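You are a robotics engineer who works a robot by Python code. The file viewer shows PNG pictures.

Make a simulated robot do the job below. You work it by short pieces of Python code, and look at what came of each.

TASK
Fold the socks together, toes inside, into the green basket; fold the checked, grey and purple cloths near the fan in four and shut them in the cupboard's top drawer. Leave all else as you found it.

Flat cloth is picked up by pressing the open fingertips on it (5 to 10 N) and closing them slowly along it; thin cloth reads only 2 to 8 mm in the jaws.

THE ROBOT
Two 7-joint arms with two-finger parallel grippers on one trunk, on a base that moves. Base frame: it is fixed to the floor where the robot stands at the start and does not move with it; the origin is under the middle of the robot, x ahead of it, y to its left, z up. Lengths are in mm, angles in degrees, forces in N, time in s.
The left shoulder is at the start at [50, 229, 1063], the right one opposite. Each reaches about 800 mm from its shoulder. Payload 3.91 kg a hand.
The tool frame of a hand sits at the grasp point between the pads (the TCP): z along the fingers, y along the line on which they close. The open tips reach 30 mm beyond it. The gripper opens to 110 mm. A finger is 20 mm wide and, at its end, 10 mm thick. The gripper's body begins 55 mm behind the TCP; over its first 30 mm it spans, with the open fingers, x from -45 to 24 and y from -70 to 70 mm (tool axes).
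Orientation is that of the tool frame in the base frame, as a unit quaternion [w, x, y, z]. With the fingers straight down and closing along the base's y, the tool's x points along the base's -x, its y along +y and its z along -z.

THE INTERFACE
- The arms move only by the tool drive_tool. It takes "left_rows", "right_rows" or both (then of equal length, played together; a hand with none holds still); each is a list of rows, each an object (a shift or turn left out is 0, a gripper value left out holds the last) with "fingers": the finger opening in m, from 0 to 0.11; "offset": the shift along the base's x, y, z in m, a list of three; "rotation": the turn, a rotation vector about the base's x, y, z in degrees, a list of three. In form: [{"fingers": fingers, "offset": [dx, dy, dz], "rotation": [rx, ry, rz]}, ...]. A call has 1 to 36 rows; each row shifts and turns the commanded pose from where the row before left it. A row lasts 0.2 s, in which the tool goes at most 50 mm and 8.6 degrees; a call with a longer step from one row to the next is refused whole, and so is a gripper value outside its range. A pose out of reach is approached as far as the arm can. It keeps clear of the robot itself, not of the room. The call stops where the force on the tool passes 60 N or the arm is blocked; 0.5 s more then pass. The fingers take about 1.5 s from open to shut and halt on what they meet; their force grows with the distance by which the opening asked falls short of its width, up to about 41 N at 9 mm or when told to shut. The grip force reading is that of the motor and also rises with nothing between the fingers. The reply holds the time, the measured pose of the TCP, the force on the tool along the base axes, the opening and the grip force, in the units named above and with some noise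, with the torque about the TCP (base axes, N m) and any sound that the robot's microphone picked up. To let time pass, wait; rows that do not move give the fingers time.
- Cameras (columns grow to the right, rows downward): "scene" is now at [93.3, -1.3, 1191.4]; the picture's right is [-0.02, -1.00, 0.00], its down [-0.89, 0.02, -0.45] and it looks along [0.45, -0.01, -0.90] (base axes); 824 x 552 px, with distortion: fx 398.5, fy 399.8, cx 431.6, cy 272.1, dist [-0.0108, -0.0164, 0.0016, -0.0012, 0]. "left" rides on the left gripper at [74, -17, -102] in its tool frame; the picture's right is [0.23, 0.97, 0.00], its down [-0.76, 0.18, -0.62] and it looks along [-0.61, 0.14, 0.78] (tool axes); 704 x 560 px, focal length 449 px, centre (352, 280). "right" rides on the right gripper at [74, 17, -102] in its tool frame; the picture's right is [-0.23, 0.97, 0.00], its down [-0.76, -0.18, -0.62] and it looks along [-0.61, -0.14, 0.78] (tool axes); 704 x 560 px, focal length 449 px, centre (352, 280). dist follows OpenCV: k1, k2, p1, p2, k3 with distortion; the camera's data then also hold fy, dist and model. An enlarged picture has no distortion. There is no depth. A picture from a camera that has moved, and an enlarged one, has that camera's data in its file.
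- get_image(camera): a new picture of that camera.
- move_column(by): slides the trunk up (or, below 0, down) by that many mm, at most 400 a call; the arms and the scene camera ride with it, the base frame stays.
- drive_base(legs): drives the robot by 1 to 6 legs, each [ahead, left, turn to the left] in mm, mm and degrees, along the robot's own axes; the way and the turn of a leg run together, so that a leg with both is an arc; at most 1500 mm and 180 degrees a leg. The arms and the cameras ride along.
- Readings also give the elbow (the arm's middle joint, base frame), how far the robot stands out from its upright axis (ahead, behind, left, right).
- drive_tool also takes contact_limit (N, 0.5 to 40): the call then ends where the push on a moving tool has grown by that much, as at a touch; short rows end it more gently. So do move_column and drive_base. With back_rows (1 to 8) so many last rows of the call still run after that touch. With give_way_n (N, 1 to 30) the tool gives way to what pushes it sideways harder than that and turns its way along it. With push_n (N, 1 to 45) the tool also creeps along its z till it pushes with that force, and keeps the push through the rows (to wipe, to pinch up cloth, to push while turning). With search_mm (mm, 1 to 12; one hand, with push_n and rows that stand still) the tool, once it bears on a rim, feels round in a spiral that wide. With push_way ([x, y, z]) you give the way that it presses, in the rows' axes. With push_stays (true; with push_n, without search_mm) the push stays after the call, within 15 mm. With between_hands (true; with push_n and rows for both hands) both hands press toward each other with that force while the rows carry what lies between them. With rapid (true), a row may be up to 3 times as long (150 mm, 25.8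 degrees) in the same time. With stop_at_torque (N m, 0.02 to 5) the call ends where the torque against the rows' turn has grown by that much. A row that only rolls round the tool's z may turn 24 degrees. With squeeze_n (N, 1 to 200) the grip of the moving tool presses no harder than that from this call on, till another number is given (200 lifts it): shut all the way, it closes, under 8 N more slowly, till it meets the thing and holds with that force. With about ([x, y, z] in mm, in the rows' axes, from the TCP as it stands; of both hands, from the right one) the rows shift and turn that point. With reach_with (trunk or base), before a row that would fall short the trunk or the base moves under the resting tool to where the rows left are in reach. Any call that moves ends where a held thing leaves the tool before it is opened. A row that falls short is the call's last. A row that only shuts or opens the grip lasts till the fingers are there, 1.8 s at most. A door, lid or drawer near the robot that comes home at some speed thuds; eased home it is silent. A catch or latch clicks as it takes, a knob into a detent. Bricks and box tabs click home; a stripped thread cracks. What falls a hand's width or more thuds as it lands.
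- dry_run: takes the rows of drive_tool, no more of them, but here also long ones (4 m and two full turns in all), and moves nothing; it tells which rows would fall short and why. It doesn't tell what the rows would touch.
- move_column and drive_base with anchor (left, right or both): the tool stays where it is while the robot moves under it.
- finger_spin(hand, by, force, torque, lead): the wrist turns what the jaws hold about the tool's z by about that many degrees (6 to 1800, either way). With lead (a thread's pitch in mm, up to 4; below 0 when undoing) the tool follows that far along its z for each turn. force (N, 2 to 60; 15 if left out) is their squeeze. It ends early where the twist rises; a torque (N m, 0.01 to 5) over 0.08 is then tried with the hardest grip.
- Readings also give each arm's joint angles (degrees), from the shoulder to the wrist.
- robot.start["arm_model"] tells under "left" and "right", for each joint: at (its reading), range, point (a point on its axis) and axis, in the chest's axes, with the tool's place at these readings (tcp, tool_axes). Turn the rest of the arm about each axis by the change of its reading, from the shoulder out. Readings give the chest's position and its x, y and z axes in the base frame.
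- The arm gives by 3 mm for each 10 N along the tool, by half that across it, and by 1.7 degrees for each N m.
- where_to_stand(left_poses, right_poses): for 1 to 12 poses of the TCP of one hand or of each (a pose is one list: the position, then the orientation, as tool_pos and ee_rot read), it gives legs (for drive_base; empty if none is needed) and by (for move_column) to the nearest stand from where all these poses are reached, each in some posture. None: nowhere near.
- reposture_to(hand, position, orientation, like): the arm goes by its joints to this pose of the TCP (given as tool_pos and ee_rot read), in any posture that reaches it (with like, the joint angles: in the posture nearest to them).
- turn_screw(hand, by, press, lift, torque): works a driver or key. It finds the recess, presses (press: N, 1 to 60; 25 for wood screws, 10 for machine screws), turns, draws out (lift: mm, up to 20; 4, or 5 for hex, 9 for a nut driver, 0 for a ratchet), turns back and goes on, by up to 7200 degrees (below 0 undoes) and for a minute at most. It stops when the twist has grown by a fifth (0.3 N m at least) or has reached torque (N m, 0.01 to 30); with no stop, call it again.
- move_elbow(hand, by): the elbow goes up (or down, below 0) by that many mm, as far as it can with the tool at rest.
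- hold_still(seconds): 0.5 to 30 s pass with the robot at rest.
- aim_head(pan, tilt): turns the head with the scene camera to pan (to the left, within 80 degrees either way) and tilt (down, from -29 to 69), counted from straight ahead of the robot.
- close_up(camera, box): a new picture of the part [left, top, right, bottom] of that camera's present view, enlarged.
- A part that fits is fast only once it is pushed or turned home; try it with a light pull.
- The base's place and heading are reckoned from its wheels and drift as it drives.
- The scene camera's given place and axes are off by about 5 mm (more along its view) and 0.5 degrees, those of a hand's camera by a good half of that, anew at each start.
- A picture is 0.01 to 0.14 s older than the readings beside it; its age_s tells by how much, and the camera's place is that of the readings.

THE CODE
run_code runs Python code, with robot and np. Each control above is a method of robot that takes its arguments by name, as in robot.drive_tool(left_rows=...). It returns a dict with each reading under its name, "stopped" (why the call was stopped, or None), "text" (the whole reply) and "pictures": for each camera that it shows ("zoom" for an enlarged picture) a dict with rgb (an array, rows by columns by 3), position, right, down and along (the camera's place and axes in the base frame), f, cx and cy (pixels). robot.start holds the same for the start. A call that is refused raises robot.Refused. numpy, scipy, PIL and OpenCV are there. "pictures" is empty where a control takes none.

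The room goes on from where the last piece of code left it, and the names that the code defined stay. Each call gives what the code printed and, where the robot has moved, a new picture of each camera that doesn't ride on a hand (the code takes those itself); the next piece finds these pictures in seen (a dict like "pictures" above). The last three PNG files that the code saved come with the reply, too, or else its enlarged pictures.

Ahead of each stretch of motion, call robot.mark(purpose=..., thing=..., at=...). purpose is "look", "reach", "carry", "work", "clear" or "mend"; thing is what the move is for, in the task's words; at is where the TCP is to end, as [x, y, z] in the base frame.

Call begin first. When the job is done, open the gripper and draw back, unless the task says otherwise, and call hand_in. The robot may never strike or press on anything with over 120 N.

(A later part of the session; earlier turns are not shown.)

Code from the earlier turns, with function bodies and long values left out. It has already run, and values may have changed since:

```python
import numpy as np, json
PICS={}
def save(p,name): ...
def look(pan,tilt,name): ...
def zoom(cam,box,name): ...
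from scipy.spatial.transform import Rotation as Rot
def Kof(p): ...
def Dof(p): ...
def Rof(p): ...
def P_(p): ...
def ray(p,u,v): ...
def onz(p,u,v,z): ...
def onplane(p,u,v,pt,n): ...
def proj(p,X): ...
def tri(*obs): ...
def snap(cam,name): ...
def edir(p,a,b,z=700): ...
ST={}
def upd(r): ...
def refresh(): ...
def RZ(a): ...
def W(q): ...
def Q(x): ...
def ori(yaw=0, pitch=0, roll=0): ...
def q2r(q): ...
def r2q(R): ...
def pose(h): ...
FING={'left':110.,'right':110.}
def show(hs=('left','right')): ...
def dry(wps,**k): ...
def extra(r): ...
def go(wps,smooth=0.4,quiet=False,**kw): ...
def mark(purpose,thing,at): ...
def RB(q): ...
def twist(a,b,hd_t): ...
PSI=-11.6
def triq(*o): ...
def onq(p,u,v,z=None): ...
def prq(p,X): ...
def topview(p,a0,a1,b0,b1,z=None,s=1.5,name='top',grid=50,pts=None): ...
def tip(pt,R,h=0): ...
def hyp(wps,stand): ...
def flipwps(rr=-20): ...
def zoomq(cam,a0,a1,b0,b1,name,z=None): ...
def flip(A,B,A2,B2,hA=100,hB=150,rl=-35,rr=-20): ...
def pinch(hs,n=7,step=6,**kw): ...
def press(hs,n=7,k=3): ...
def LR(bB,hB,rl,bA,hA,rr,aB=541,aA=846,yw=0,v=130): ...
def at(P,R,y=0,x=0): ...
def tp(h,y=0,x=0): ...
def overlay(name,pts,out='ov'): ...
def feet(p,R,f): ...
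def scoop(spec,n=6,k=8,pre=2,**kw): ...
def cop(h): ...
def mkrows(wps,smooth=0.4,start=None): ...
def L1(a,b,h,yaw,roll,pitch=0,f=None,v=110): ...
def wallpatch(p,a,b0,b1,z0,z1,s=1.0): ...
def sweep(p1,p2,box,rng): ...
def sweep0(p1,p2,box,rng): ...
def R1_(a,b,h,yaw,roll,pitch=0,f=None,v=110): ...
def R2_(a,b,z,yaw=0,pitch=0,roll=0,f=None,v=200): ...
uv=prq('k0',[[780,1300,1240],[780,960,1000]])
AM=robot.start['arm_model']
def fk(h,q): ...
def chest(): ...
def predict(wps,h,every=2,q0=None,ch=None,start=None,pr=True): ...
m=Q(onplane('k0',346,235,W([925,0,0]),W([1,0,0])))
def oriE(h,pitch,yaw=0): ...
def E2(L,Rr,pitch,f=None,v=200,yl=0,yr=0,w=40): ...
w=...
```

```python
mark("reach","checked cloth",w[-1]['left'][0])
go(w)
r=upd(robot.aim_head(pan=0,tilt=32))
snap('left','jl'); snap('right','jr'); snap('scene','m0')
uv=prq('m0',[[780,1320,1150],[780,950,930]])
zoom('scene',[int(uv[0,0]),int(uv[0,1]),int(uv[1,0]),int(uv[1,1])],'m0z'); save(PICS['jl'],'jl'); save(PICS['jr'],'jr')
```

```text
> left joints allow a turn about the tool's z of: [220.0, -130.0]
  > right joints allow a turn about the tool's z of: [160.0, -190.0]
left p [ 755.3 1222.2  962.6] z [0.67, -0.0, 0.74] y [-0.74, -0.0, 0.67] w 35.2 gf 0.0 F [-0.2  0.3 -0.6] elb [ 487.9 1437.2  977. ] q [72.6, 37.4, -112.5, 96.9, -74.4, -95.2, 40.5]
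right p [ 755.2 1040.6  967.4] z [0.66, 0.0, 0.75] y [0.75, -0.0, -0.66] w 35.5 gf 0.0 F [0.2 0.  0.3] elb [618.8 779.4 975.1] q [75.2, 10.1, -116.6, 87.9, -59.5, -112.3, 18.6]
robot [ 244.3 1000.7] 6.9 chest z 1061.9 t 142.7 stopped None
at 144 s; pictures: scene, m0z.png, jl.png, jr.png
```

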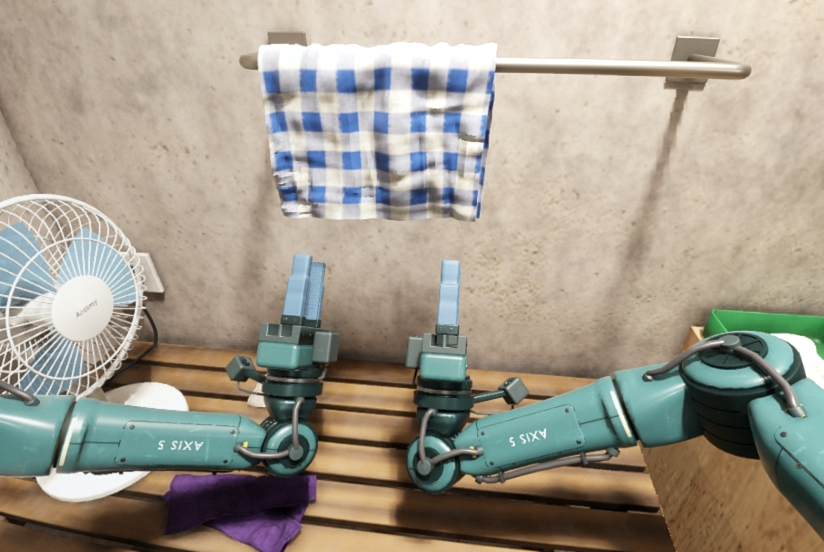

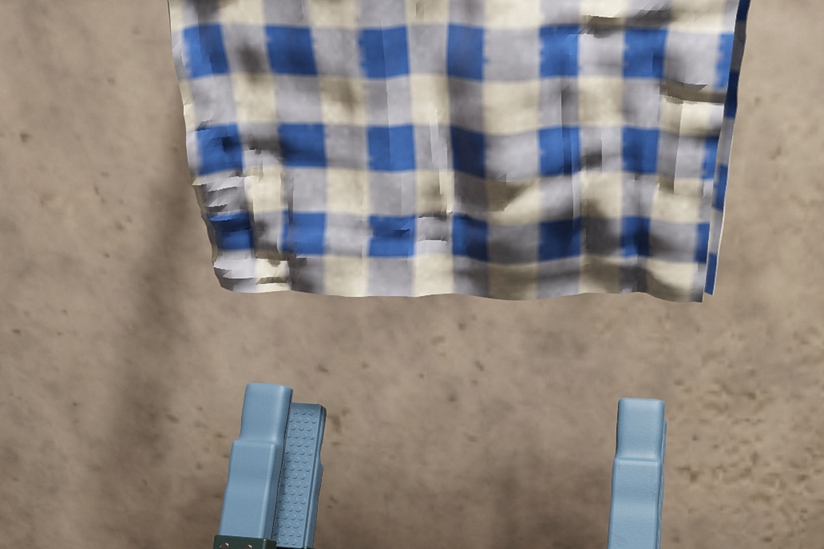

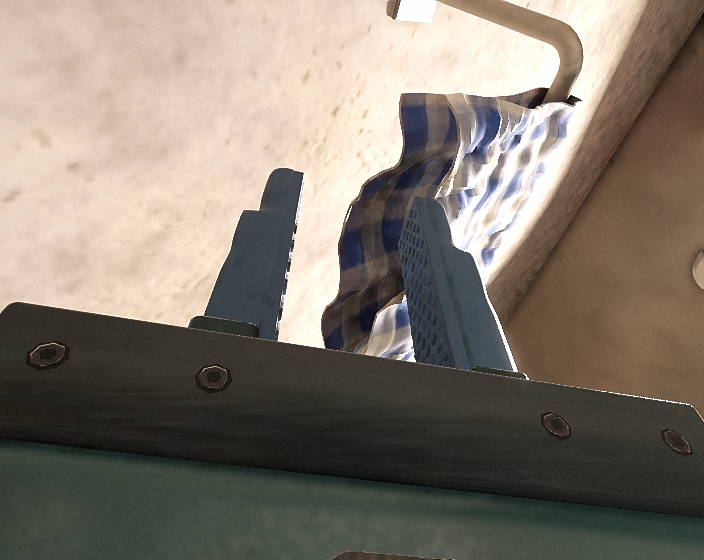

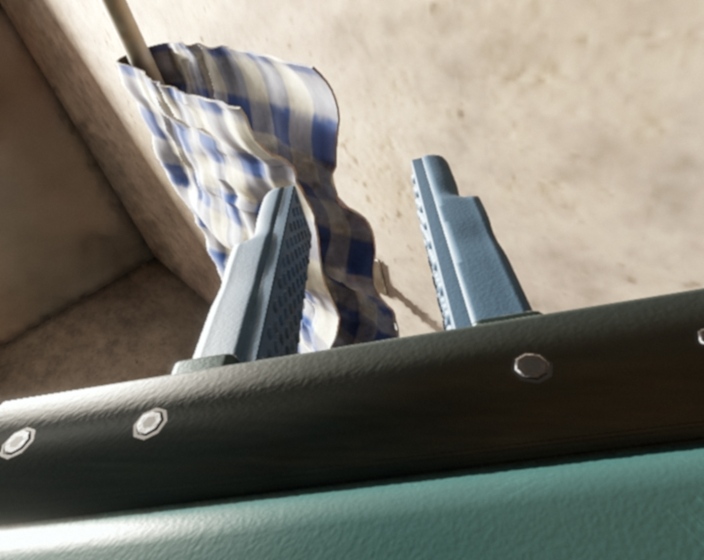

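```python
zoom('left',[370,60,590,235],'jlz'); zoom('right',[170,30,390,205],'jrz')
print('R front',triq(('jr',243,107),('m0z',703,302)),'R back',triq(('jr',313,65),('m0z',713,294)))
print('L front',triq(('jl',446,95),('m0z',221,289)))
print('L back',onq('jl',401,93,1035),onq('jl',401,93,1045))
print('rail L',triq(('jl',552,100),('m0',259,62)),'rail R',triq(('jr',160,82),('m0',496,65)))
```

```text
R front (array([ 776.3, 1014.5, 1045.9]), [2.8, 2.8]) R back (array([ 806.5, 1009.5, 1036.4]), [3.3, 3.3])
L front (array([ 783.4, 1250.8, 1036.9]), [3.6, 3.6])
L back [ 800.1 1248.4 1035. ] [ 806.4 1245.4 1045. ]
rail L (array([ 789.5, 1239.4, 1201.5]), [3.3, 3.3]) rail R (array([ 798.8, 1011.9, 1199.8]), [5.3, 5.3])
at 144 s; pictures: jlz.png, jrz.png
```

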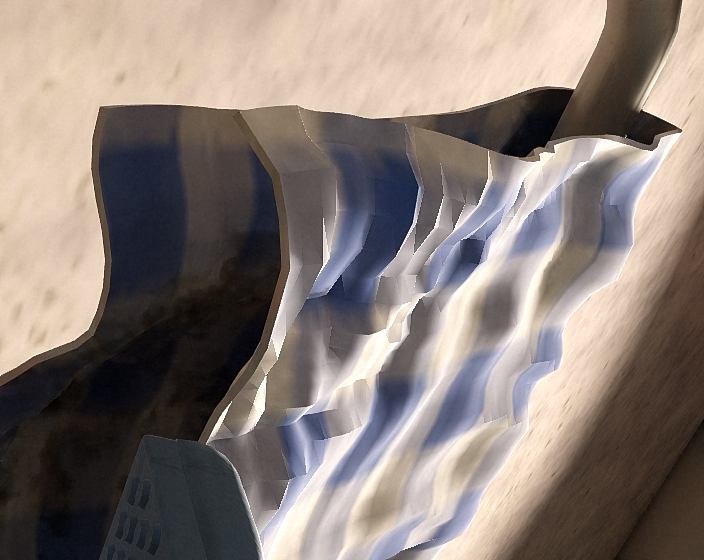

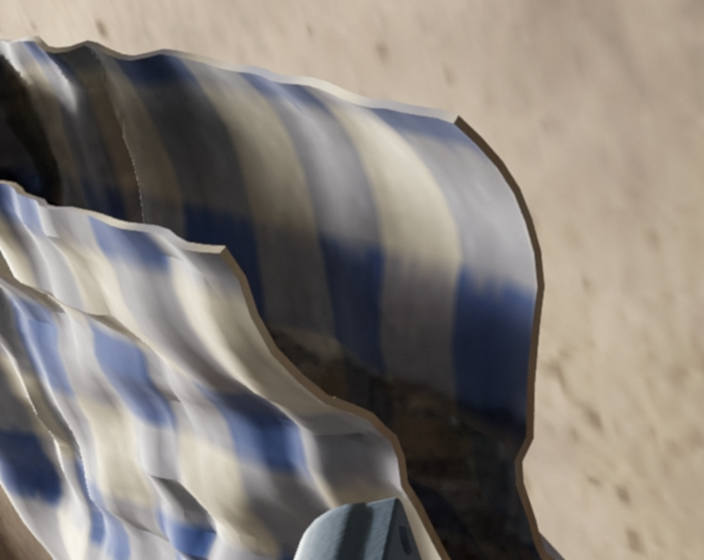

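```python
print([onq('jlz',u,v,1038) for u,v in[(238,112),(275,190),(283,260),(255,355)]],[onq('jlz',u,v,1036) for u,v in[(100,107),(100,250),(95,330)]])
print([onq('jrz',u,v,1046) for u,v in[(225,248),(265,330),(330,395),(395,440)]])
RL=oriE('left',140);RR=oriE('right',140); zd=RL.apply([0,0,1])
FL=np.array([787,1234,1040.]);FR=np.array([787,1031,1047.])
def both(dl,f=32,v=80): return {'left':(at(FL+dl,RL,-16),RL,f),'right':(at(FR+dl,RR,16),RR,f),'v':v}
w=[both(np.array([0,0,-22])),both(np.array([0,0,4]),v=40)]
go(w); snap('left','jl'); snap('right','jr')
```

```text
[array([ 782.9, 1253.7, 1038. ]), array([ 774.8, 1247.6, 1038. ]), array([ 770.5, 1240.6, 1038. ]), array([ 769.3, 1228.6, 1038. ])] [array([ 800.5, 1247.9, 1036. ]), array([ 794.4, 1231.8, 1036. ]), array([ 791.5, 1221.8, 1036. ])]
[array([ 775.2, 1011.5, 1046. ]), array([ 776.4, 1022.2, 1046. ]), array([ 781.8, 1033.3, 1046. ]), array([ 788.9, 1043.2, 1046. ])]
  > left joints allow a turn about the tool's z of: [220.0, -130.0]
  > right joints allow a turn about the tool's z of: [160.0, -190.0]
left p [ 755.  1233.8 1031.8] z [0.65, 0.0, 0.76] y [-0.76, -0.0, 0.65] w 32.2 gf 0.0 F [-0.5  0.3 -0.5] elb [ 477.3 1458.7 1011.9] q [79.8, 42.7, -110.0, 104.4, -71.3, -90.4, 37.8]
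right p [ 755.3 1031.1 1038.6] z [0.64, -0.0, 0.77] y [0.77, -0.0, -0.64] w 32.5 gf 0.1 F [0.4 0.1 0.3] elb [609.9 738.8 956. ] q [70.0, 18.0, -97.5, 97.0, -70.4, -97.8, 7.5]
robot [ 244.3 1000.7] 6.9 chest z 1061.6 t 145.9 stopped None
at 146 s; pictures: scene, jl.png, jr.png
```

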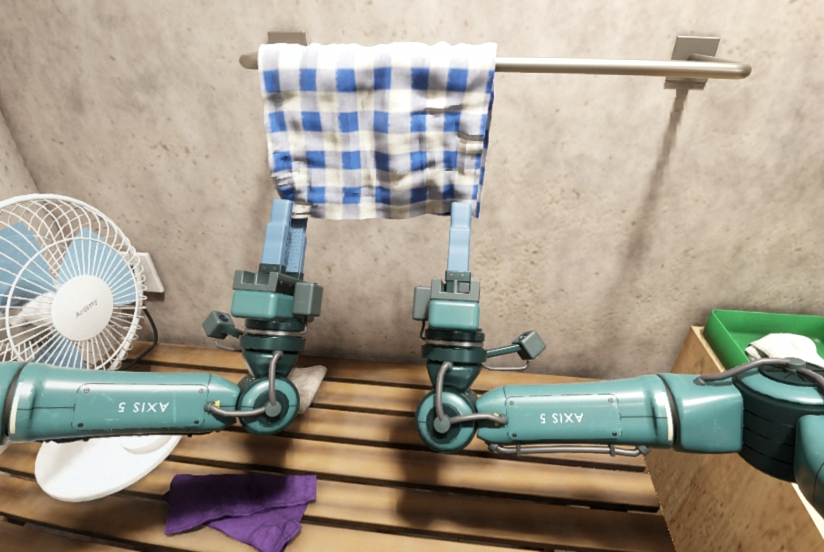

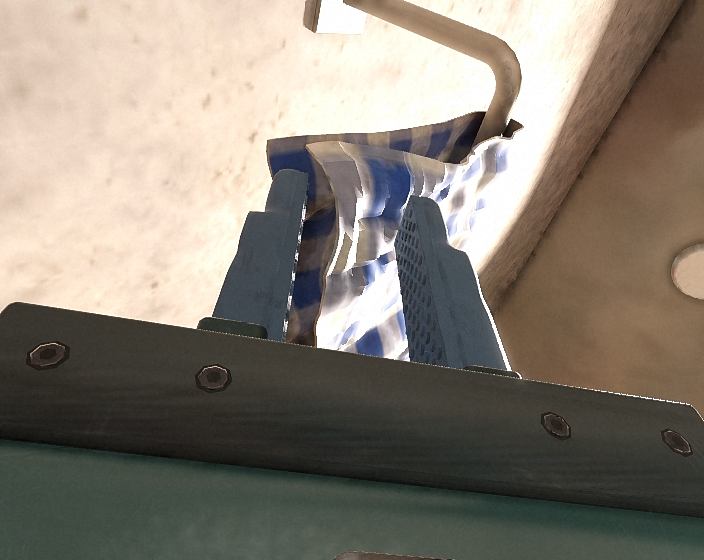

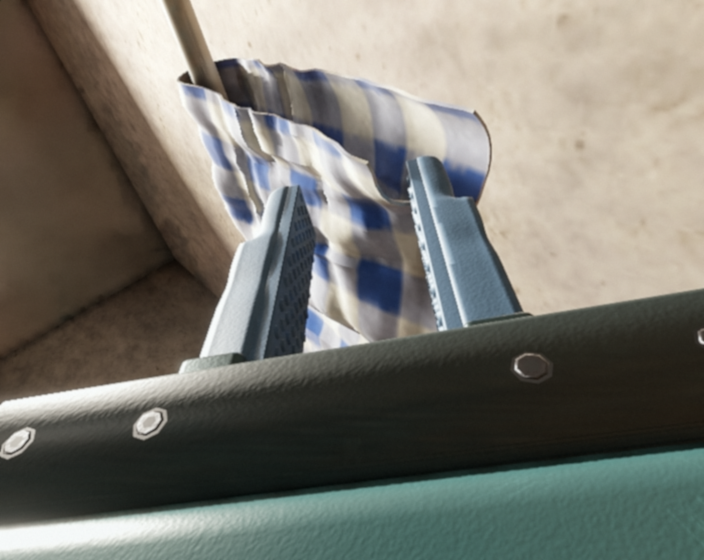

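```python
zoom('right',[300,90,520,265],'jrz'); zoom('scene',[425,170,515,230],'mz'); zoom('left',[240,110,460,285],'jlz')
```

```text
at 146 s; pictures: jrz.png, mz.png, jlz.png
```

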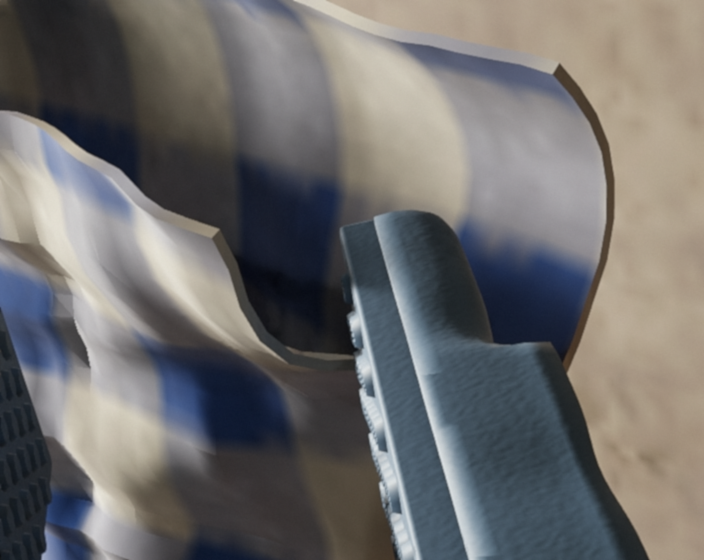

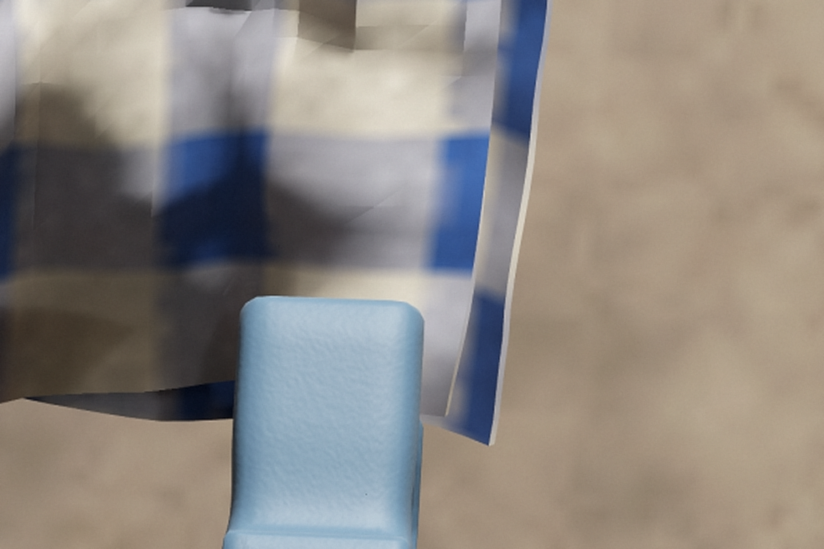

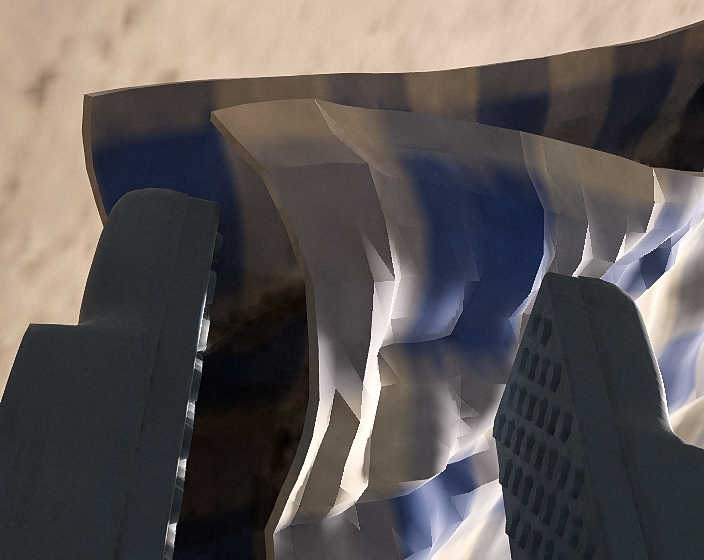

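```python
def both2(L,R_,f=32,v=50): return {'left':(at(L,RL,-f/2),RL,f),'right':(at(R_,RR,f/2),RR,f),'v':v}
w=[both2([787,1234,1047],[790,1028,1038]),both2([787,1234,1050],[798,1026,1040]),both2([788,1234,1055],[799,1026,1060])]
go(w,smooth=0.2); zoom('right',[300,90,520,265],'jrz'); zoom('left',[240,110,460,285],'jlz')
```

```text
> left joints allow a turn about the tool's z of: [220.0, -130.0]
  > right joints allow a turn about the tool's z of: [160.0, -190.0]
left p [ 756.  1234.3 1042. ] z [0.64, -0.0, 0.76] y [-0.76, -0.0, 0.64] w 32.2 gf 0.1 F [-0.3  0.5 -0.5] elb [ 475.9 1461.4 1016.1] q [80.7, 43.3, -109.2, 105.3, -70.5, -89.3, 37.4]
right p [ 767.4 1026.2 1047.7] z [0.64, 0.0, 0.77] y [0.77, 0.0, -0.64] w 32.5 gf 0.1 F [0.2 0.  0.1] elb [610.3 732.6 961.1] q [70.7, 19.1, -96.1, 96.4, -69.6, -95.4, 9.0]
robot [ 244.3 1000.7] 6.9 chest z 1061.6 t 147.6 stopped None
at 148 s; pictures: scene, jrz.png, jlz.png
```

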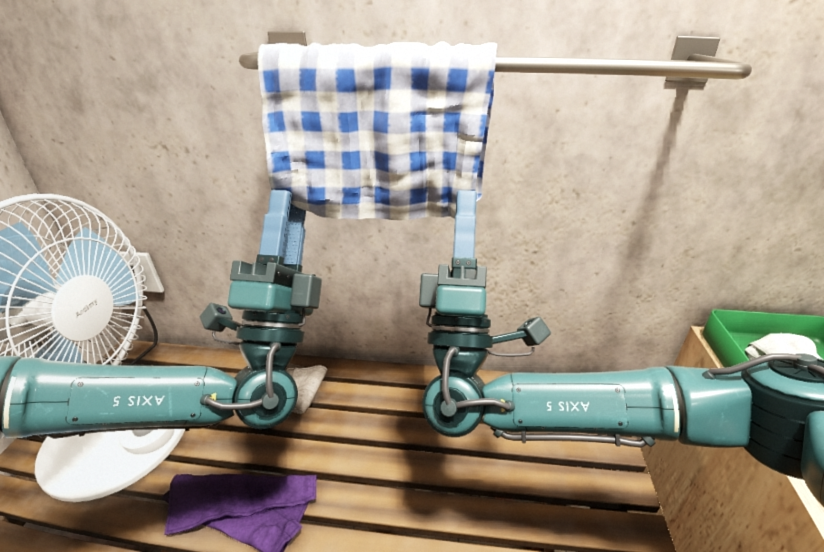

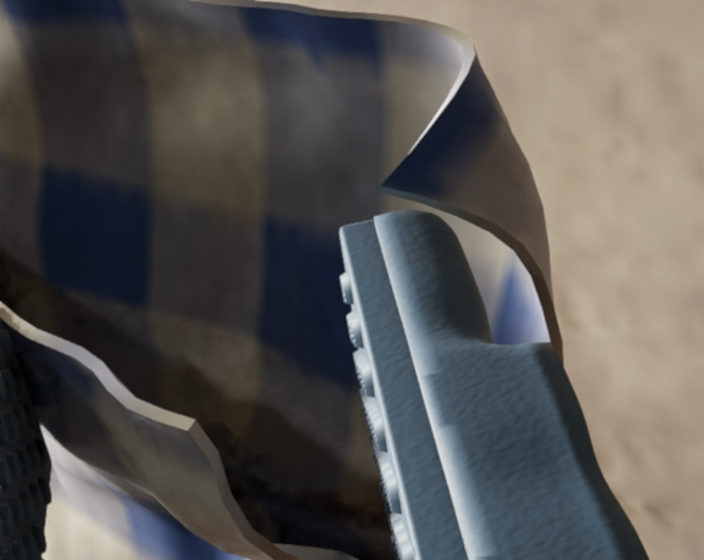

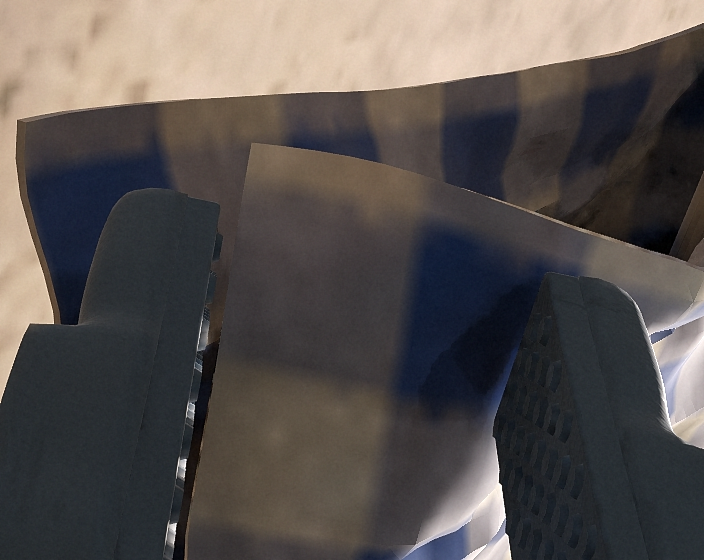

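```python
snap('left','jl'); zoom('scene',[245,165,345,232],'mz'); snap('right','jr')
print(PICS['jlz']['position'], triq(('jlz',252,143),('mz',235,265)))
```

```text
[ 950.6 1140.4  953.2] (array([ 784.7, 1253.7, 1057.8]), [2.9, 2.9])
at 148 s; pictures: jl.png, mz.png, jr.png
```

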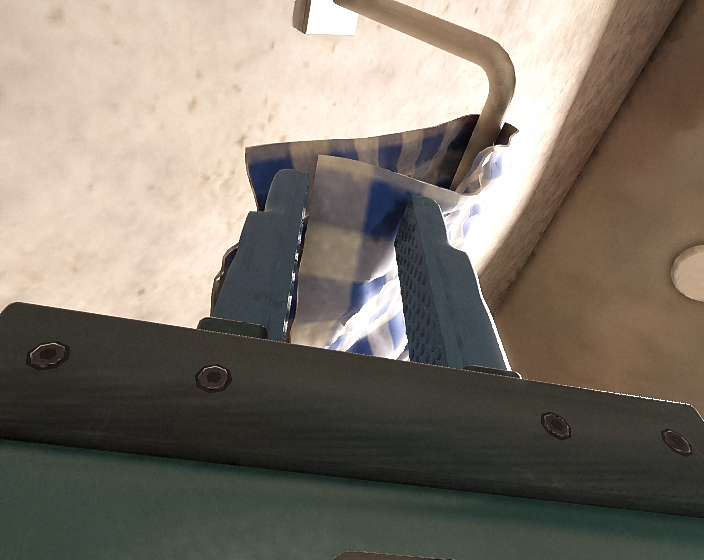

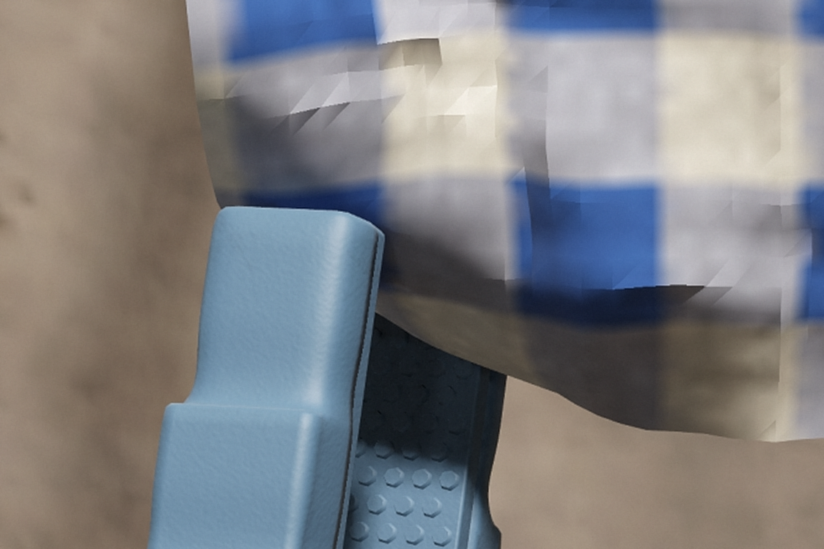

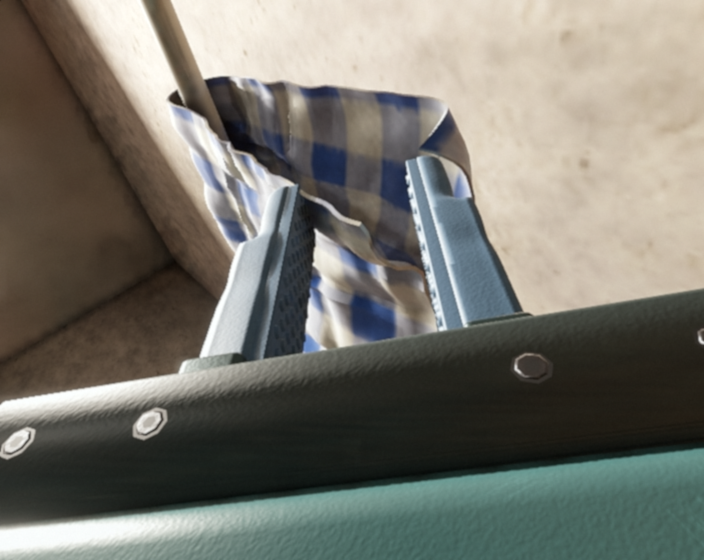

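```python
def l2(P,f=32,v=50): return {'left':(at(P,RL,-f/2),RL,f),'v':v}
go([l2([788,1235,1030]),l2([795,1235,1031]),l2([796,1235,1046]),l2([801,1235,1058])],smooth=0.2)
snap('left','jl'); zoom('scene',[245,165,345,232],'mz'); zoom('left',[240,110,460,285],'jlz')
```

```text
> left joints allow a turn about the tool's z of: [220.0, -130.0]
left p [ 769.7 1235.  1045.4] z [0.64, -0.0, 0.77] y [-0.77, -0.0, 0.64] w 32.2 gf 0.1 F [-0.4  0.4 -0.4] elb [ 482.1 1455.8 1016.8] q [81.1, 41.9, -108.7, 102.0, -70.1, -88.3, 39.1]
robot [ 244.3 1000.7] 6.9 chest z 1061.4 t 149.7 stopped None
at 150 s; pictures: scene, jl.png, mz.png, jlz.png
```

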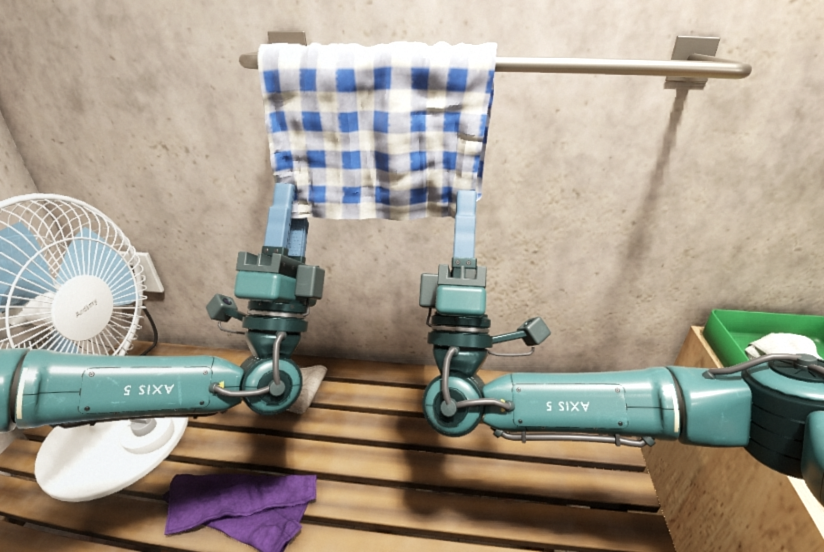

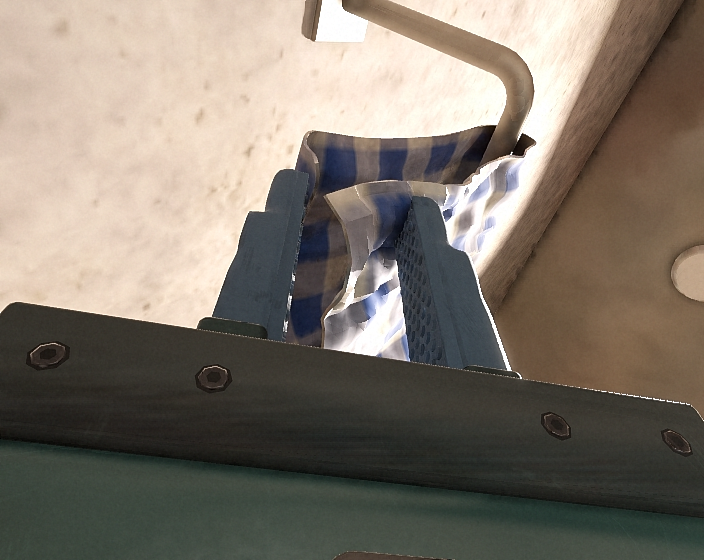

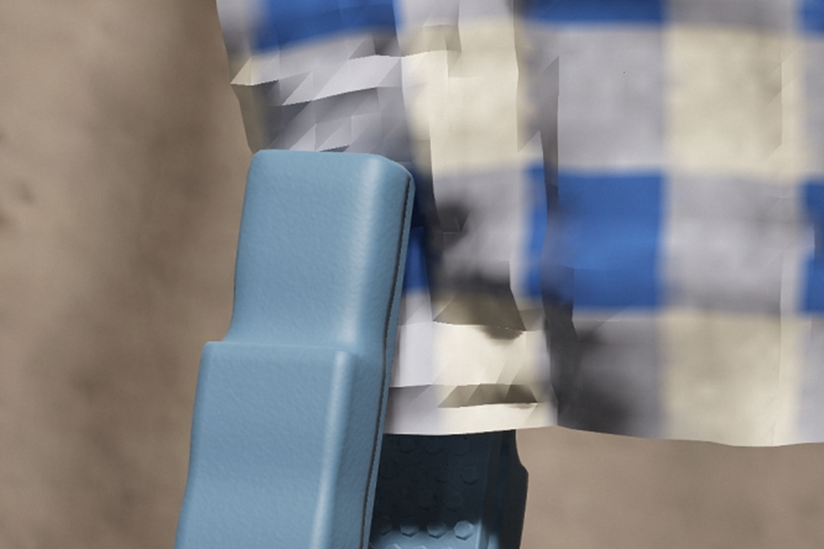

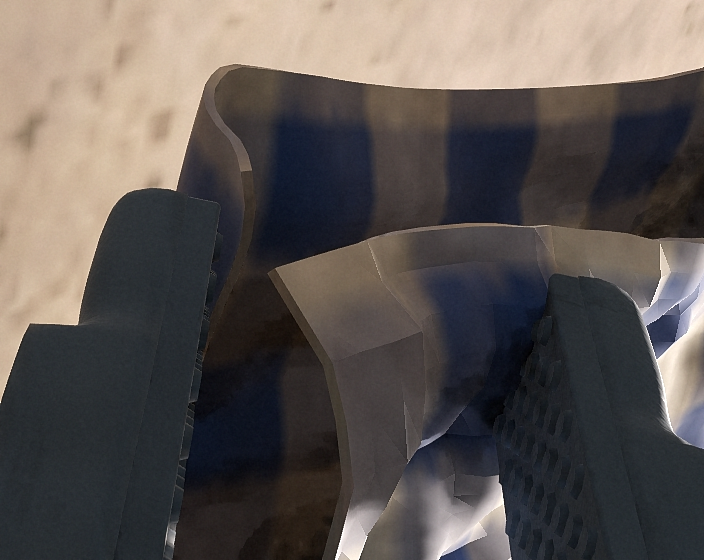

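```python
pl,_=pose('left');pr,_=pose('right')
go([{'left':(pl-zd*4,None,0),'right':(pr-zd*3,None,0),'T':0.8},{'left':(None,None,0),'right':(None,None,0),'T':0.3}],smooth=0.2)
snap('left','jl'); snap('right','jr')
```

```text
> left joints allow a turn about the tool's z of: [220.0, -130.0]
  > right joints allow a turn about the tool's z of: [160.0, -190.0]
left p [ 766.8 1234.5 1042.2] z [0.64, -0.0, 0.77] y [-0.77, -0.0, 0.64] w 2.0 gf 40.5 F [-0.2  0.4 -0.2] elb [ 482.2 1455.6 1018.2] q [81.2, 41.8, -109.7, 102.3, -70.2, -89.3, 39.1]
right p [ 766.4 1025.9 1045.4] z [0.64, 0.0, 0.77] y [0.77, 0.01, -0.64] w 2.0 gf 39.0 F [0.2 0.1 0.3] elb [610.1 732.4 958.8] q [70.4, 19.1, -96.3, 96.4, -70.0, -95.7, 9.1]
robot [ 244.3 1000.7] 6.9 chest z 1062.1 t 152.8 stopped None
at 153 s; pictures: scene, jl.png, jr.png
```

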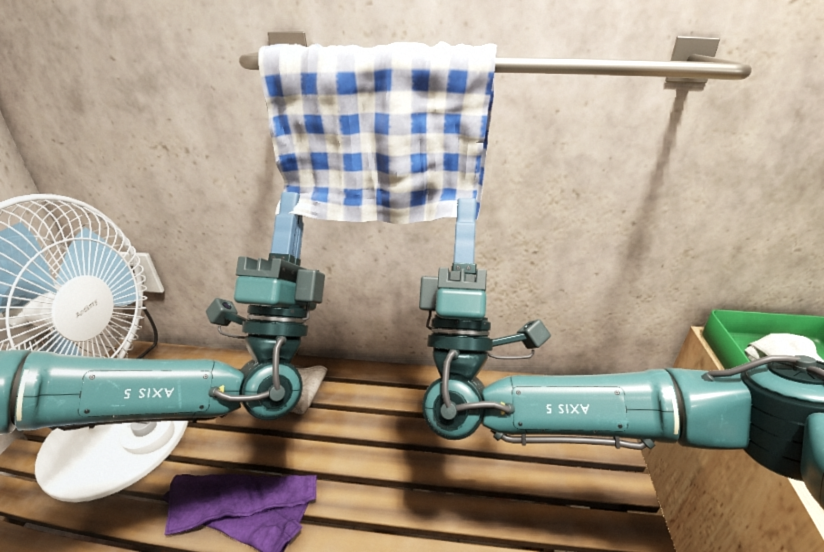

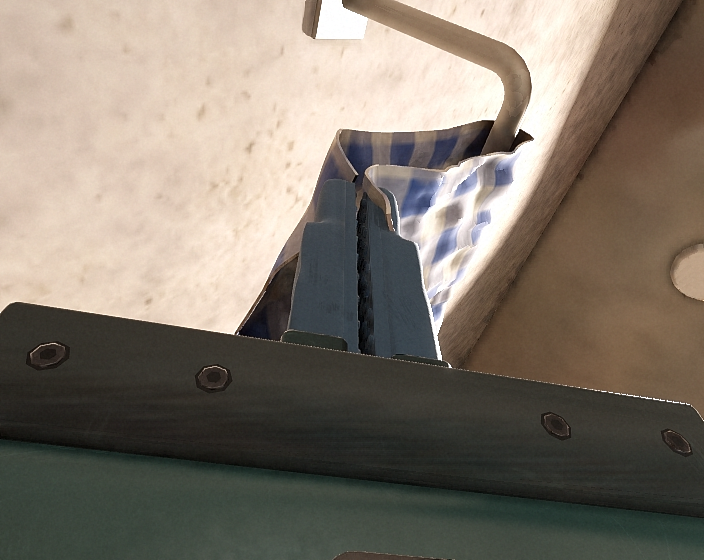

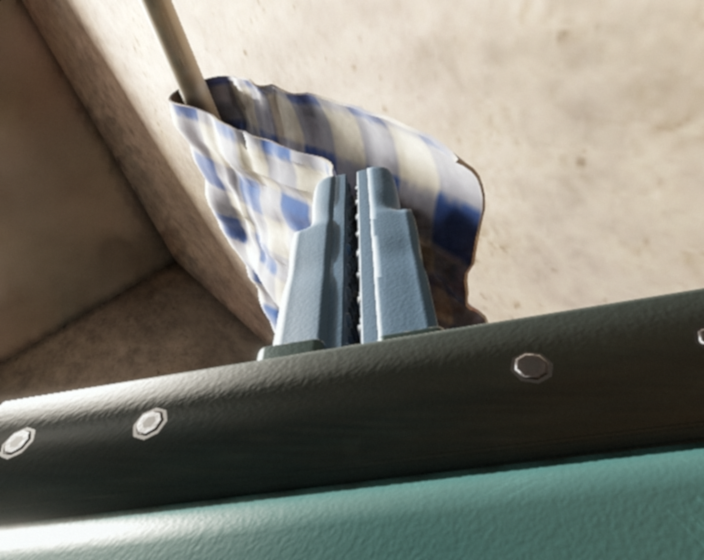

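```python
print(tp('left'),tp('right'))
mark("carry","checked cloth",[700,1230,1050])
go([E2([770,1234,1062],[770,1026,1063],136,v=60),E2([725,1232,1072],[725,1024,1072],120,v=100)])
snap('left','jl'); snap('right','jr')
```

```text
[ 786.  1234.5 1065.3] [ 785.7 1025.9 1068.4]
  > left joints allow a turn about the tool's z of: [210.0, -160.0]
  > right joints allow a turn about the tool's z of: [200.0, -170.0]
left p [ 699.3 1231.7 1056.8] z [0.87, 0.01, 0.5] y [-0.5, 0.01, 0.87] w 2.0 gf 41.1 F [ 0.1  0.3 -0.1] elb [ 430.4 1499.2 1045.1] q [87.2, 54.7, -109.8, 131.6, -49.9, -83.6, 22.2]
right p [ 698.  1024.3 1056.7] z [0.87, 0.01, 0.5] y [0.5, -0.0, -0.87] w 2.0 gf 39.3 F [0.5 0.3 0.1] elb [597.2 731.  928.9] q [63.6, 19.1, -86.6, 120.5, -56.7, -99.3, -15.0]
robot [ 244.3 1000.7] 6.9 chest z 1061.7 t 154.7 stopped None
at 155 s; pictures: scene, jl.png, jr.png
```

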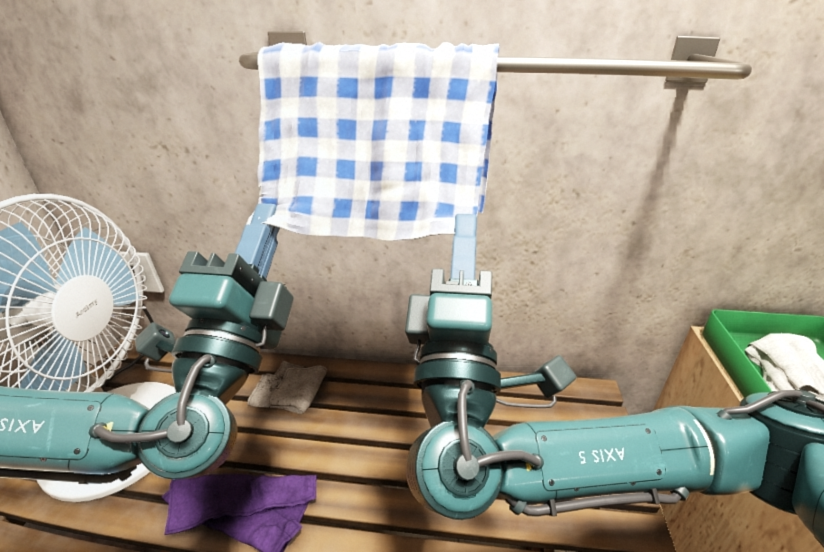

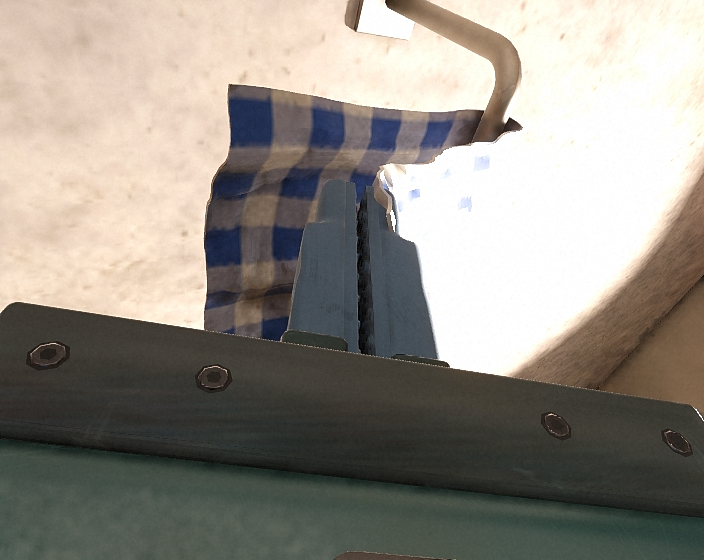

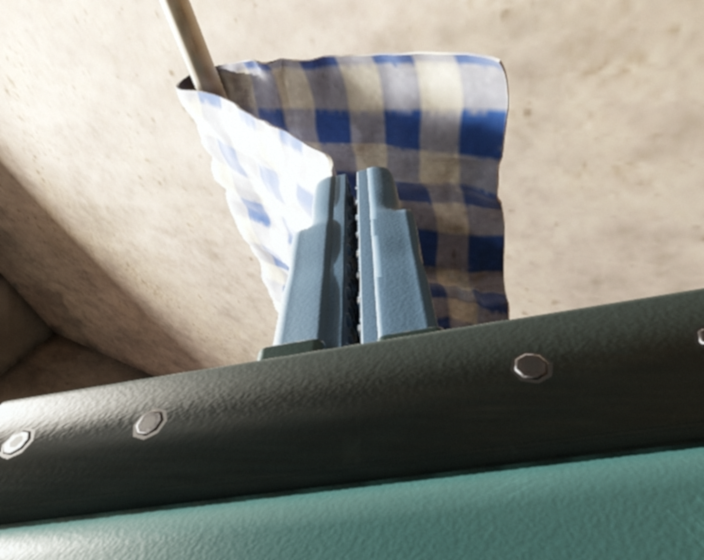

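```python
def C2(a,bc,z,pitch,v=160,sep=208,f=None,w=40,da=0): return E2([a+da,bc+sep/2,z],[a-da,bc-sep/2,z],pitch,f=f,v=v,w=w)
stand=(160,990,6.9)
wA=[C2(615,1075,1045,85),C2(560,1030,1020,55)]
wB=[C2(600,960,1050,50),C2(610,915,1040,50),C2(620,915,990,50),C2(760,915,870,55),C2(700,915,790,55),C2(610,915,705,60)]
dry(hyp(wA+wB,stand))
sh=np.array([-84.3,-10.2,0]); c,Rc=chest()
st={h:[pose(h)[0]+sh,pose(h)[1],0.] for h in('left','right')}
for h in('left','right'): predict(wA+wB,h,3,ch=(c+sh,Rc),start=st)
```

```text
dry 29 rows: left hand would fall short: row 5, 6, 7, 8, 9 (row 5: joint 4 at its end (1 is at the shoulder); short by 11.0 mm and 7.0 degrees; another posture of the arm reaches the last pose; with reach_with the robot looks for a place from which the rows are in reach)
right hand would fall short: row 8, 9, 10, 11, 12, 13, 14, 15, 16, 17, 18, 19, 20, 21, 22, 23, 24, 25, 26, 27, 28, 29 (row 8: the arm would meet the robot's body; short by 6.0 mm and 2.0 degrees; another posture of the arm reaches the last pose; with reach_with the robot looks for a place from which the rows are in reach)
l 0 tcp [ 613. 1219. 1056.] elb [ 345. 1490. 1048.] wr [ 445. 1218.  967.] q [  88.   55. -109.  133.  -47.  -83.   21.] err 0
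l 3 tcp [ 595. 1193. 1051.] elb [ 353. 1485. 1074.] wr [ 406. 1192. 1030.] q [  95.   53. -103.  144.  -13.  -85.    9.] err 0
l 6 tcp [ 564. 1160. 1043.] elb [ 359. 1435. 1209.] wr [ 395. 1155. 1105.] q [ 128.   40. -115.  144.   35.  -81.   20.] err 12
l 9 tcp [ 548. 1114. 1047.] elb [ 355. 1395. 1257.] wr [ 395. 1114. 1159.] q [ 137.   32. -109.  137.   68.  -74.   15.] err 0
l 12 tcp [ 584. 1035. 1060.] elb [ 393. 1319. 1270.] wr [ 438. 1035. 1182.] q [ 134.   16. -105.  120.   75.  -73.   11.] err 0
l 15 tcp [ 620. 1019.  989.] elb [ 431. 1288. 1236.] wr [ 472. 1019. 1109.] q [ 126.    9. -113.  115.   63.  -70.   19.] err 0
l 18 tcp [ 691. 1019.  926.] elb [ 463. 1271. 1186.] wr [ 538. 1019. 1040.] q [ 115.    5. -121.  102.   51.  -63.   19.] err 0
l 21 tcp [ 714. 1019.  858.] elb [ 482. 1256. 1136.] wr [ 558. 1019.  967.] q [ 106.    2. -126.   95.   40.  -61.   25.] err 0
l 24 tcp [ 653. 1019.  786.] elb [ 491. 1245. 1090.] wr [ 495. 1019.  891.] q [  98.   -1. -131.  103.   28.  -71.   38.] err 0
l 27 tcp [ 590. 1019.  726.] elb [ 491. 1222. 1034.] wr [ 426. 1019.  822.] q [  88.   -5. -137.  106.   18.  -84.   48.] err 0
l 28 tcp [ 584. 1019.  720.] elb [ 490. 1219. 1028.] wr [ 419. 1019.  815.] q [  86.   -6. -138.  106.   17.  -85.   49.] err 0
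r 0 tcp [ 612. 1011. 1056.] elb [513. 720. 928.] wr [ 444. 1010.  967.] q [  63.   19.  -86.  122.  -55. -100.  -16.] err 0
r 3 tcp [ 594.  985. 1051.] elb [508. 725. 918.] wr [ 405.  984. 1030.] q [  60.   18.  -74.  134.  -34. -111.  -27.] err 0
r 6 tcp [ 564.  952. 1043.] elb [413. 852. 819.] wr [ 383.  952. 1100.] q [  34.   -8.  -43.  142.  -40. -115.  -72.] err 0
r 9 tcp [ 548.  906. 1047.] elb [363. 916. 817.] wr [ 407.  915. 1115.] q [  27.  -23.  -28.  144.  -44. -115.  -93.] err 37
r 12 tcp [ 584.  827. 1060.] elb [403. 913. 841.] wr [ 450.  841. 1129.] q [  36.  -23.   -3.  143.  -34. -115. -109.] err 42
r 15 tcp [620. 811. 989.] elb [395. 909. 833.] wr [ 473.  812. 1106.] q [  33.  -23.    6.  141.  -27. -115. -112.] err 2
r 18 tcp [691. 811. 926.] elb [366. 900. 810.] wr [ 538.  811. 1040.] q [  26.  -22.   12.  128.  -19.  -93. -108.] err 0
r 21 tcp [714. 811. 858.] elb [329. 892. 791.] wr [558. 811. 967.] q [  18.  -21.   14.  121.  -14.  -77. -107.] err 0
r 24 tcp [653. 811. 786.] elb [229. 889. 774.] wr [495. 811. 891.] q [  -3.  -23.   11.  126.   -8.  -63. -108.] err 0
r 27 tcp [590. 811. 726.] elb [134. 874. 787.] wr [426. 811. 822.] q [ -22.  -22.    9.  127.   -0.  -43. -110.] err 0
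r 28 tcp [584. 811. 720.] elb [126. 872. 789.] wr [419. 811. 815.] q [ -24.  -22.    8.  127.    1.  -40. -110.] err 0
at 155 s; pictures: scene
```

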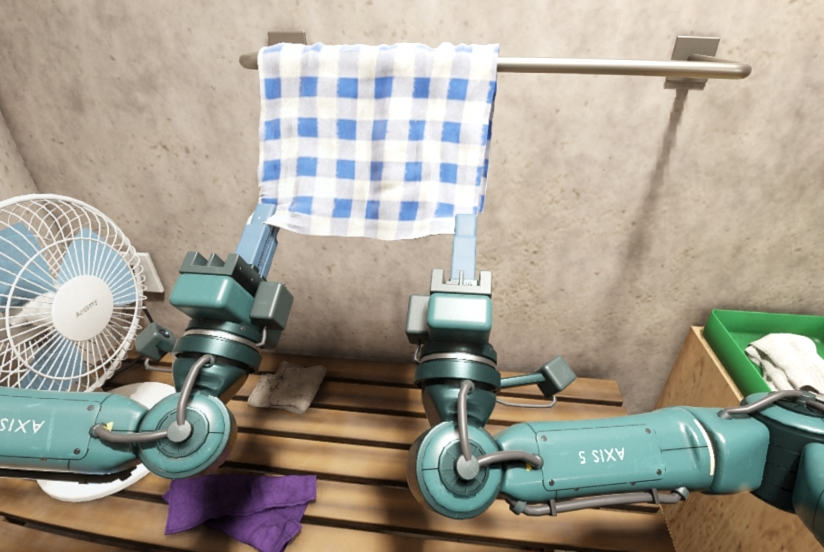

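```python
def moved(stand):
    x,y,hd=ST['robot x, y, heading']; c0=Q([x,y,0]); dR=RZ(stand[2]-(hd-PSI)); s=np.array([stand[0],stand[1],0.]); c,Rc=chest()
    st={h:[s+dR.apply(pose(h)[0]-c0),dR*pose(h)[1],FING[h]] for h in('left','right')}
    return st,(s+dR.apply(c-c0),dR*Rc)
stand=(65,930,0)
wB=[C2(555,960,1050,95),C2(560,920,1030,70),C2(570,915,990,60),C2(720,915,860,55),C2(660,915,790,55),C2(570,915,705,60)]
dry(hyp(wB,stand))
st,ch=moved(stand); print({h:st[h][0] for h in st})
for h in('left','right'): predict(wB,h,3,ch=ch,start=st)
```

```text
dry 23 rows: every row is in reach
{'left': array([ 544.5, 1104.7, 1056.8]), 'right': array([ 518.3,  898.9, 1056.7])}
l 0 tcp [ 543. 1101. 1056.] elb [ 312. 1401. 1047.] wr [ 376. 1119.  967.] q [  88.   54. -109.  133.  -47.  -84.   20.] err 0
l 3 tcp [ 528. 1068. 1048.] elb [ 346. 1369. 1063.] wr [ 340. 1070. 1024.] q [  91.   45. -101.  140.  -14.  -95.    7.] err 0
l 6 tcp [ 531. 1031. 1039.] elb [ 375. 1330. 1083.] wr [ 349. 1031. 1092.] q [ 95.  37. -87. 135.  23. -99.   1.] err 0
l 9 tcp [ 574. 1019.  980.] elb [ 383. 1318. 1063.] wr [ 411. 1019. 1077.] q [ 90.  34. -87. 122.  33. -90.  -3.] err 0
l 12 tcp [ 646. 1019.  919.] elb [ 390. 1303. 1035.] wr [ 487. 1019. 1023.] q [ 85.  31. -91. 106.  29. -76.  -7.] err 0
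l 15 tcp [ 676. 1019.  855.] elb [ 393. 1288. 1006.] wr [ 520. 1019.  963.] q [ 79.  28. -93.  95.  24. -68.  -6.] err 0
l 18 tcp [ 612. 1019.  785.] elb [ 376. 1300.  965.] wr [ 454. 1019.  891.] q [ 70.  30. -99. 104.  10. -73.   5.] err 0
l 21 tcp [ 550. 1019.  726.] elb [ 356. 1300.  923.] wr [ 386. 1019.  822.] q [  61.   30. -105.  108.   -6.  -79.   14.] err 0
l 22 tcp [ 544. 1019.  720.] elb [ 353. 1300.  919.] wr [ 379. 1019.  815.] q [  60.   30. -105.  109.   -8.  -79.   15.] err 0
r 0 tcp [ 519.  895. 1056.] elb [382. 616. 929.] wr [352. 913. 967.] q [ 63.  20. -86. 122. -54. -99. -15.] err 0
r 3 tcp [ 525.  860. 1048.] elb [369. 578. 934.] wr [ 336.  863. 1024.] q [ 62.  27. -74. 134. -27. -98. -20.] err 0
r 6 tcp [ 531.  823. 1039.] elb [366. 560. 948.] wr [ 349.  823. 1092.] q [  63.   31.  -57.  136.    7. -105.  -27.] err 0
r 9 tcp [574. 811. 980.] elb [355. 554. 933.] wr [ 411.  811. 1077.] q [ 59.  32. -53. 125.  19. -99. -30.] err 0
r 12 tcp [646. 811. 919.] elb [352. 564. 918.] wr [ 487.  811. 1023.] q [ 56.  30. -56. 108.  16. -83. -32.] err 0
r 15 tcp [676. 811. 855.] elb [346. 574. 900.] wr [520. 811. 964.] q [ 53.  28. -59.  98.  13. -73. -32.] err 0
r 18 tcp [612. 811. 785.] elb [301. 554. 863.] wr [454. 811. 891.] q [ 41.  32. -63. 107.   0. -72. -23.] err 0
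r 21 tcp [550. 811. 726.] elb [253. 542. 836.] wr [386. 811. 822.] q [ 30.  35. -68. 111. -17. -70. -13.] err 0
r 22 tcp [544. 811. 720.] elb [249. 541. 833.] wr [379. 811. 815.] q [ 29.  35. -68. 111. -19. -70. -12.] err 0
at 155 s; pictures: scene
```

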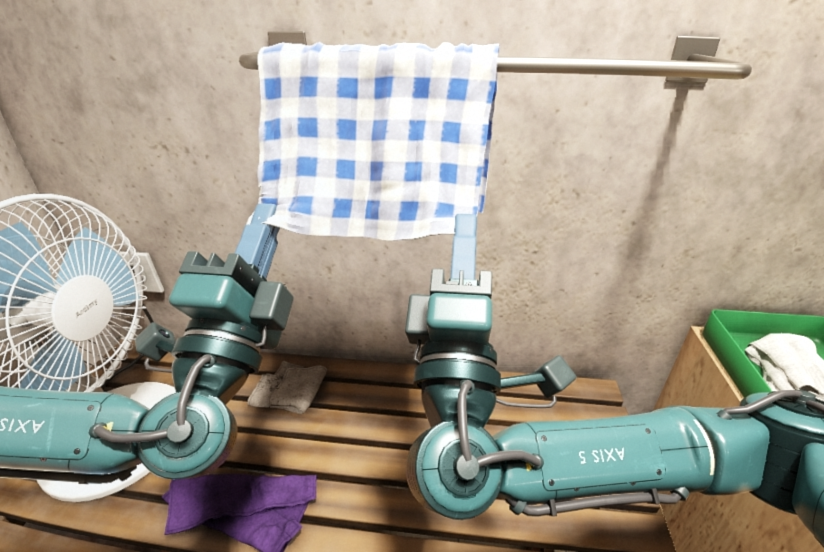

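```python
mark("carry","checked cloth",st['left'][0])
leg=twist(*stand); print(leg)
r=upd(robot.drive_base(legs=[leg],contact_limit=8)); extra(r); show()
```

```text
[-183.3170723026688, -59.77682898658288, -6.8999999999999995]
left p [ 548.5 1107.  1056.8] z [0.86, -0.1, 0.5] y [-0.5, 0.06, 0.87] w 2.0 gf 40.9 F [ 0.   0.4 -0.4] elb [ 312.8 1404.6 1045.1] q [87.2, 54.8, -109.8, 131.6, -49.9, -83.5, 22.2]
right p [ 522.8  900.4 1056.5] z [0.86, -0.1, 0.5] y [0.5, -0.06, -0.86] w 2.0 gf 38.9 F [0.3 0.1 0.1] elb [387.1 621.4 930.1] q [63.6, 19.2, -86.6, 120.5, -56.6, -99.2, -14.8]
robot [ 70.5 933.7] 0.1 chest z 1061.5 t 159.5 stopped None
at 160 s; pictures: scene
```

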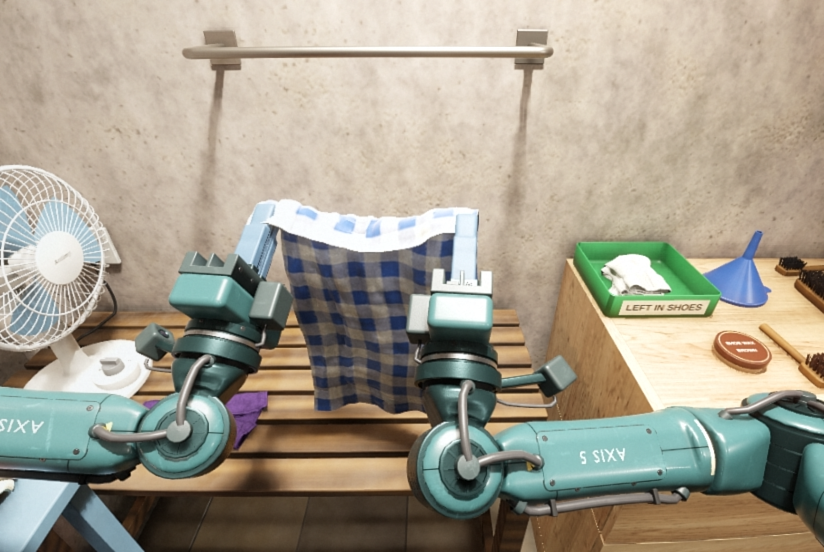

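```python
zoom('scene',[565,220,725,330],'bz')
w=[C2(570,965,1070,95,sep=210),C2(575,920,1055,68,sep=212)]
r=dry(w+wB[2:])
mark("carry","checked cloth",w[-1]['left'][0])
go(w)
r=upd(robot.aim_head(pan=0,tilt=45))
snap('scene','n0'); snap('left','jl'); snap('right','jr')
```

```text
dry 24 rows: every row is in reach
  > left joints allow a turn about the tool's z of: [220.0, -260.0]
  > right joints allow a turn about the tool's z of: [170.0, -210.0]
left p [ 547.  1025.4 1066.6] z [0.93, -0.0, -0.37] y [0.37, -0.0, 0.93] w 2.0 gf 41.4 F [ 0.2  0.1 -0.3] elb [ 380.6 1324.6 1109. ] q [99.8, 35.2, -83.1, 129.6, 35.8, -96.7, -2.2]
right p [ 547.3  814.1 1066.7] z [0.93, 0.0, -0.37] y [-0.37, 0.0, -0.93] w 2.0 gf 40.4 F [0.4 0.3 0.1] elb [379.6 567.9 964.1] q [66.9, 28.8, -48.8, 131.9, 18.7, -107.5, -31.4]
robot [ 70.5 933.7] 0.1 chest z 1061.6 t 166.6 stopped None
at 168 s; pictures: scene, n0.png, jl.png, jr.png
```

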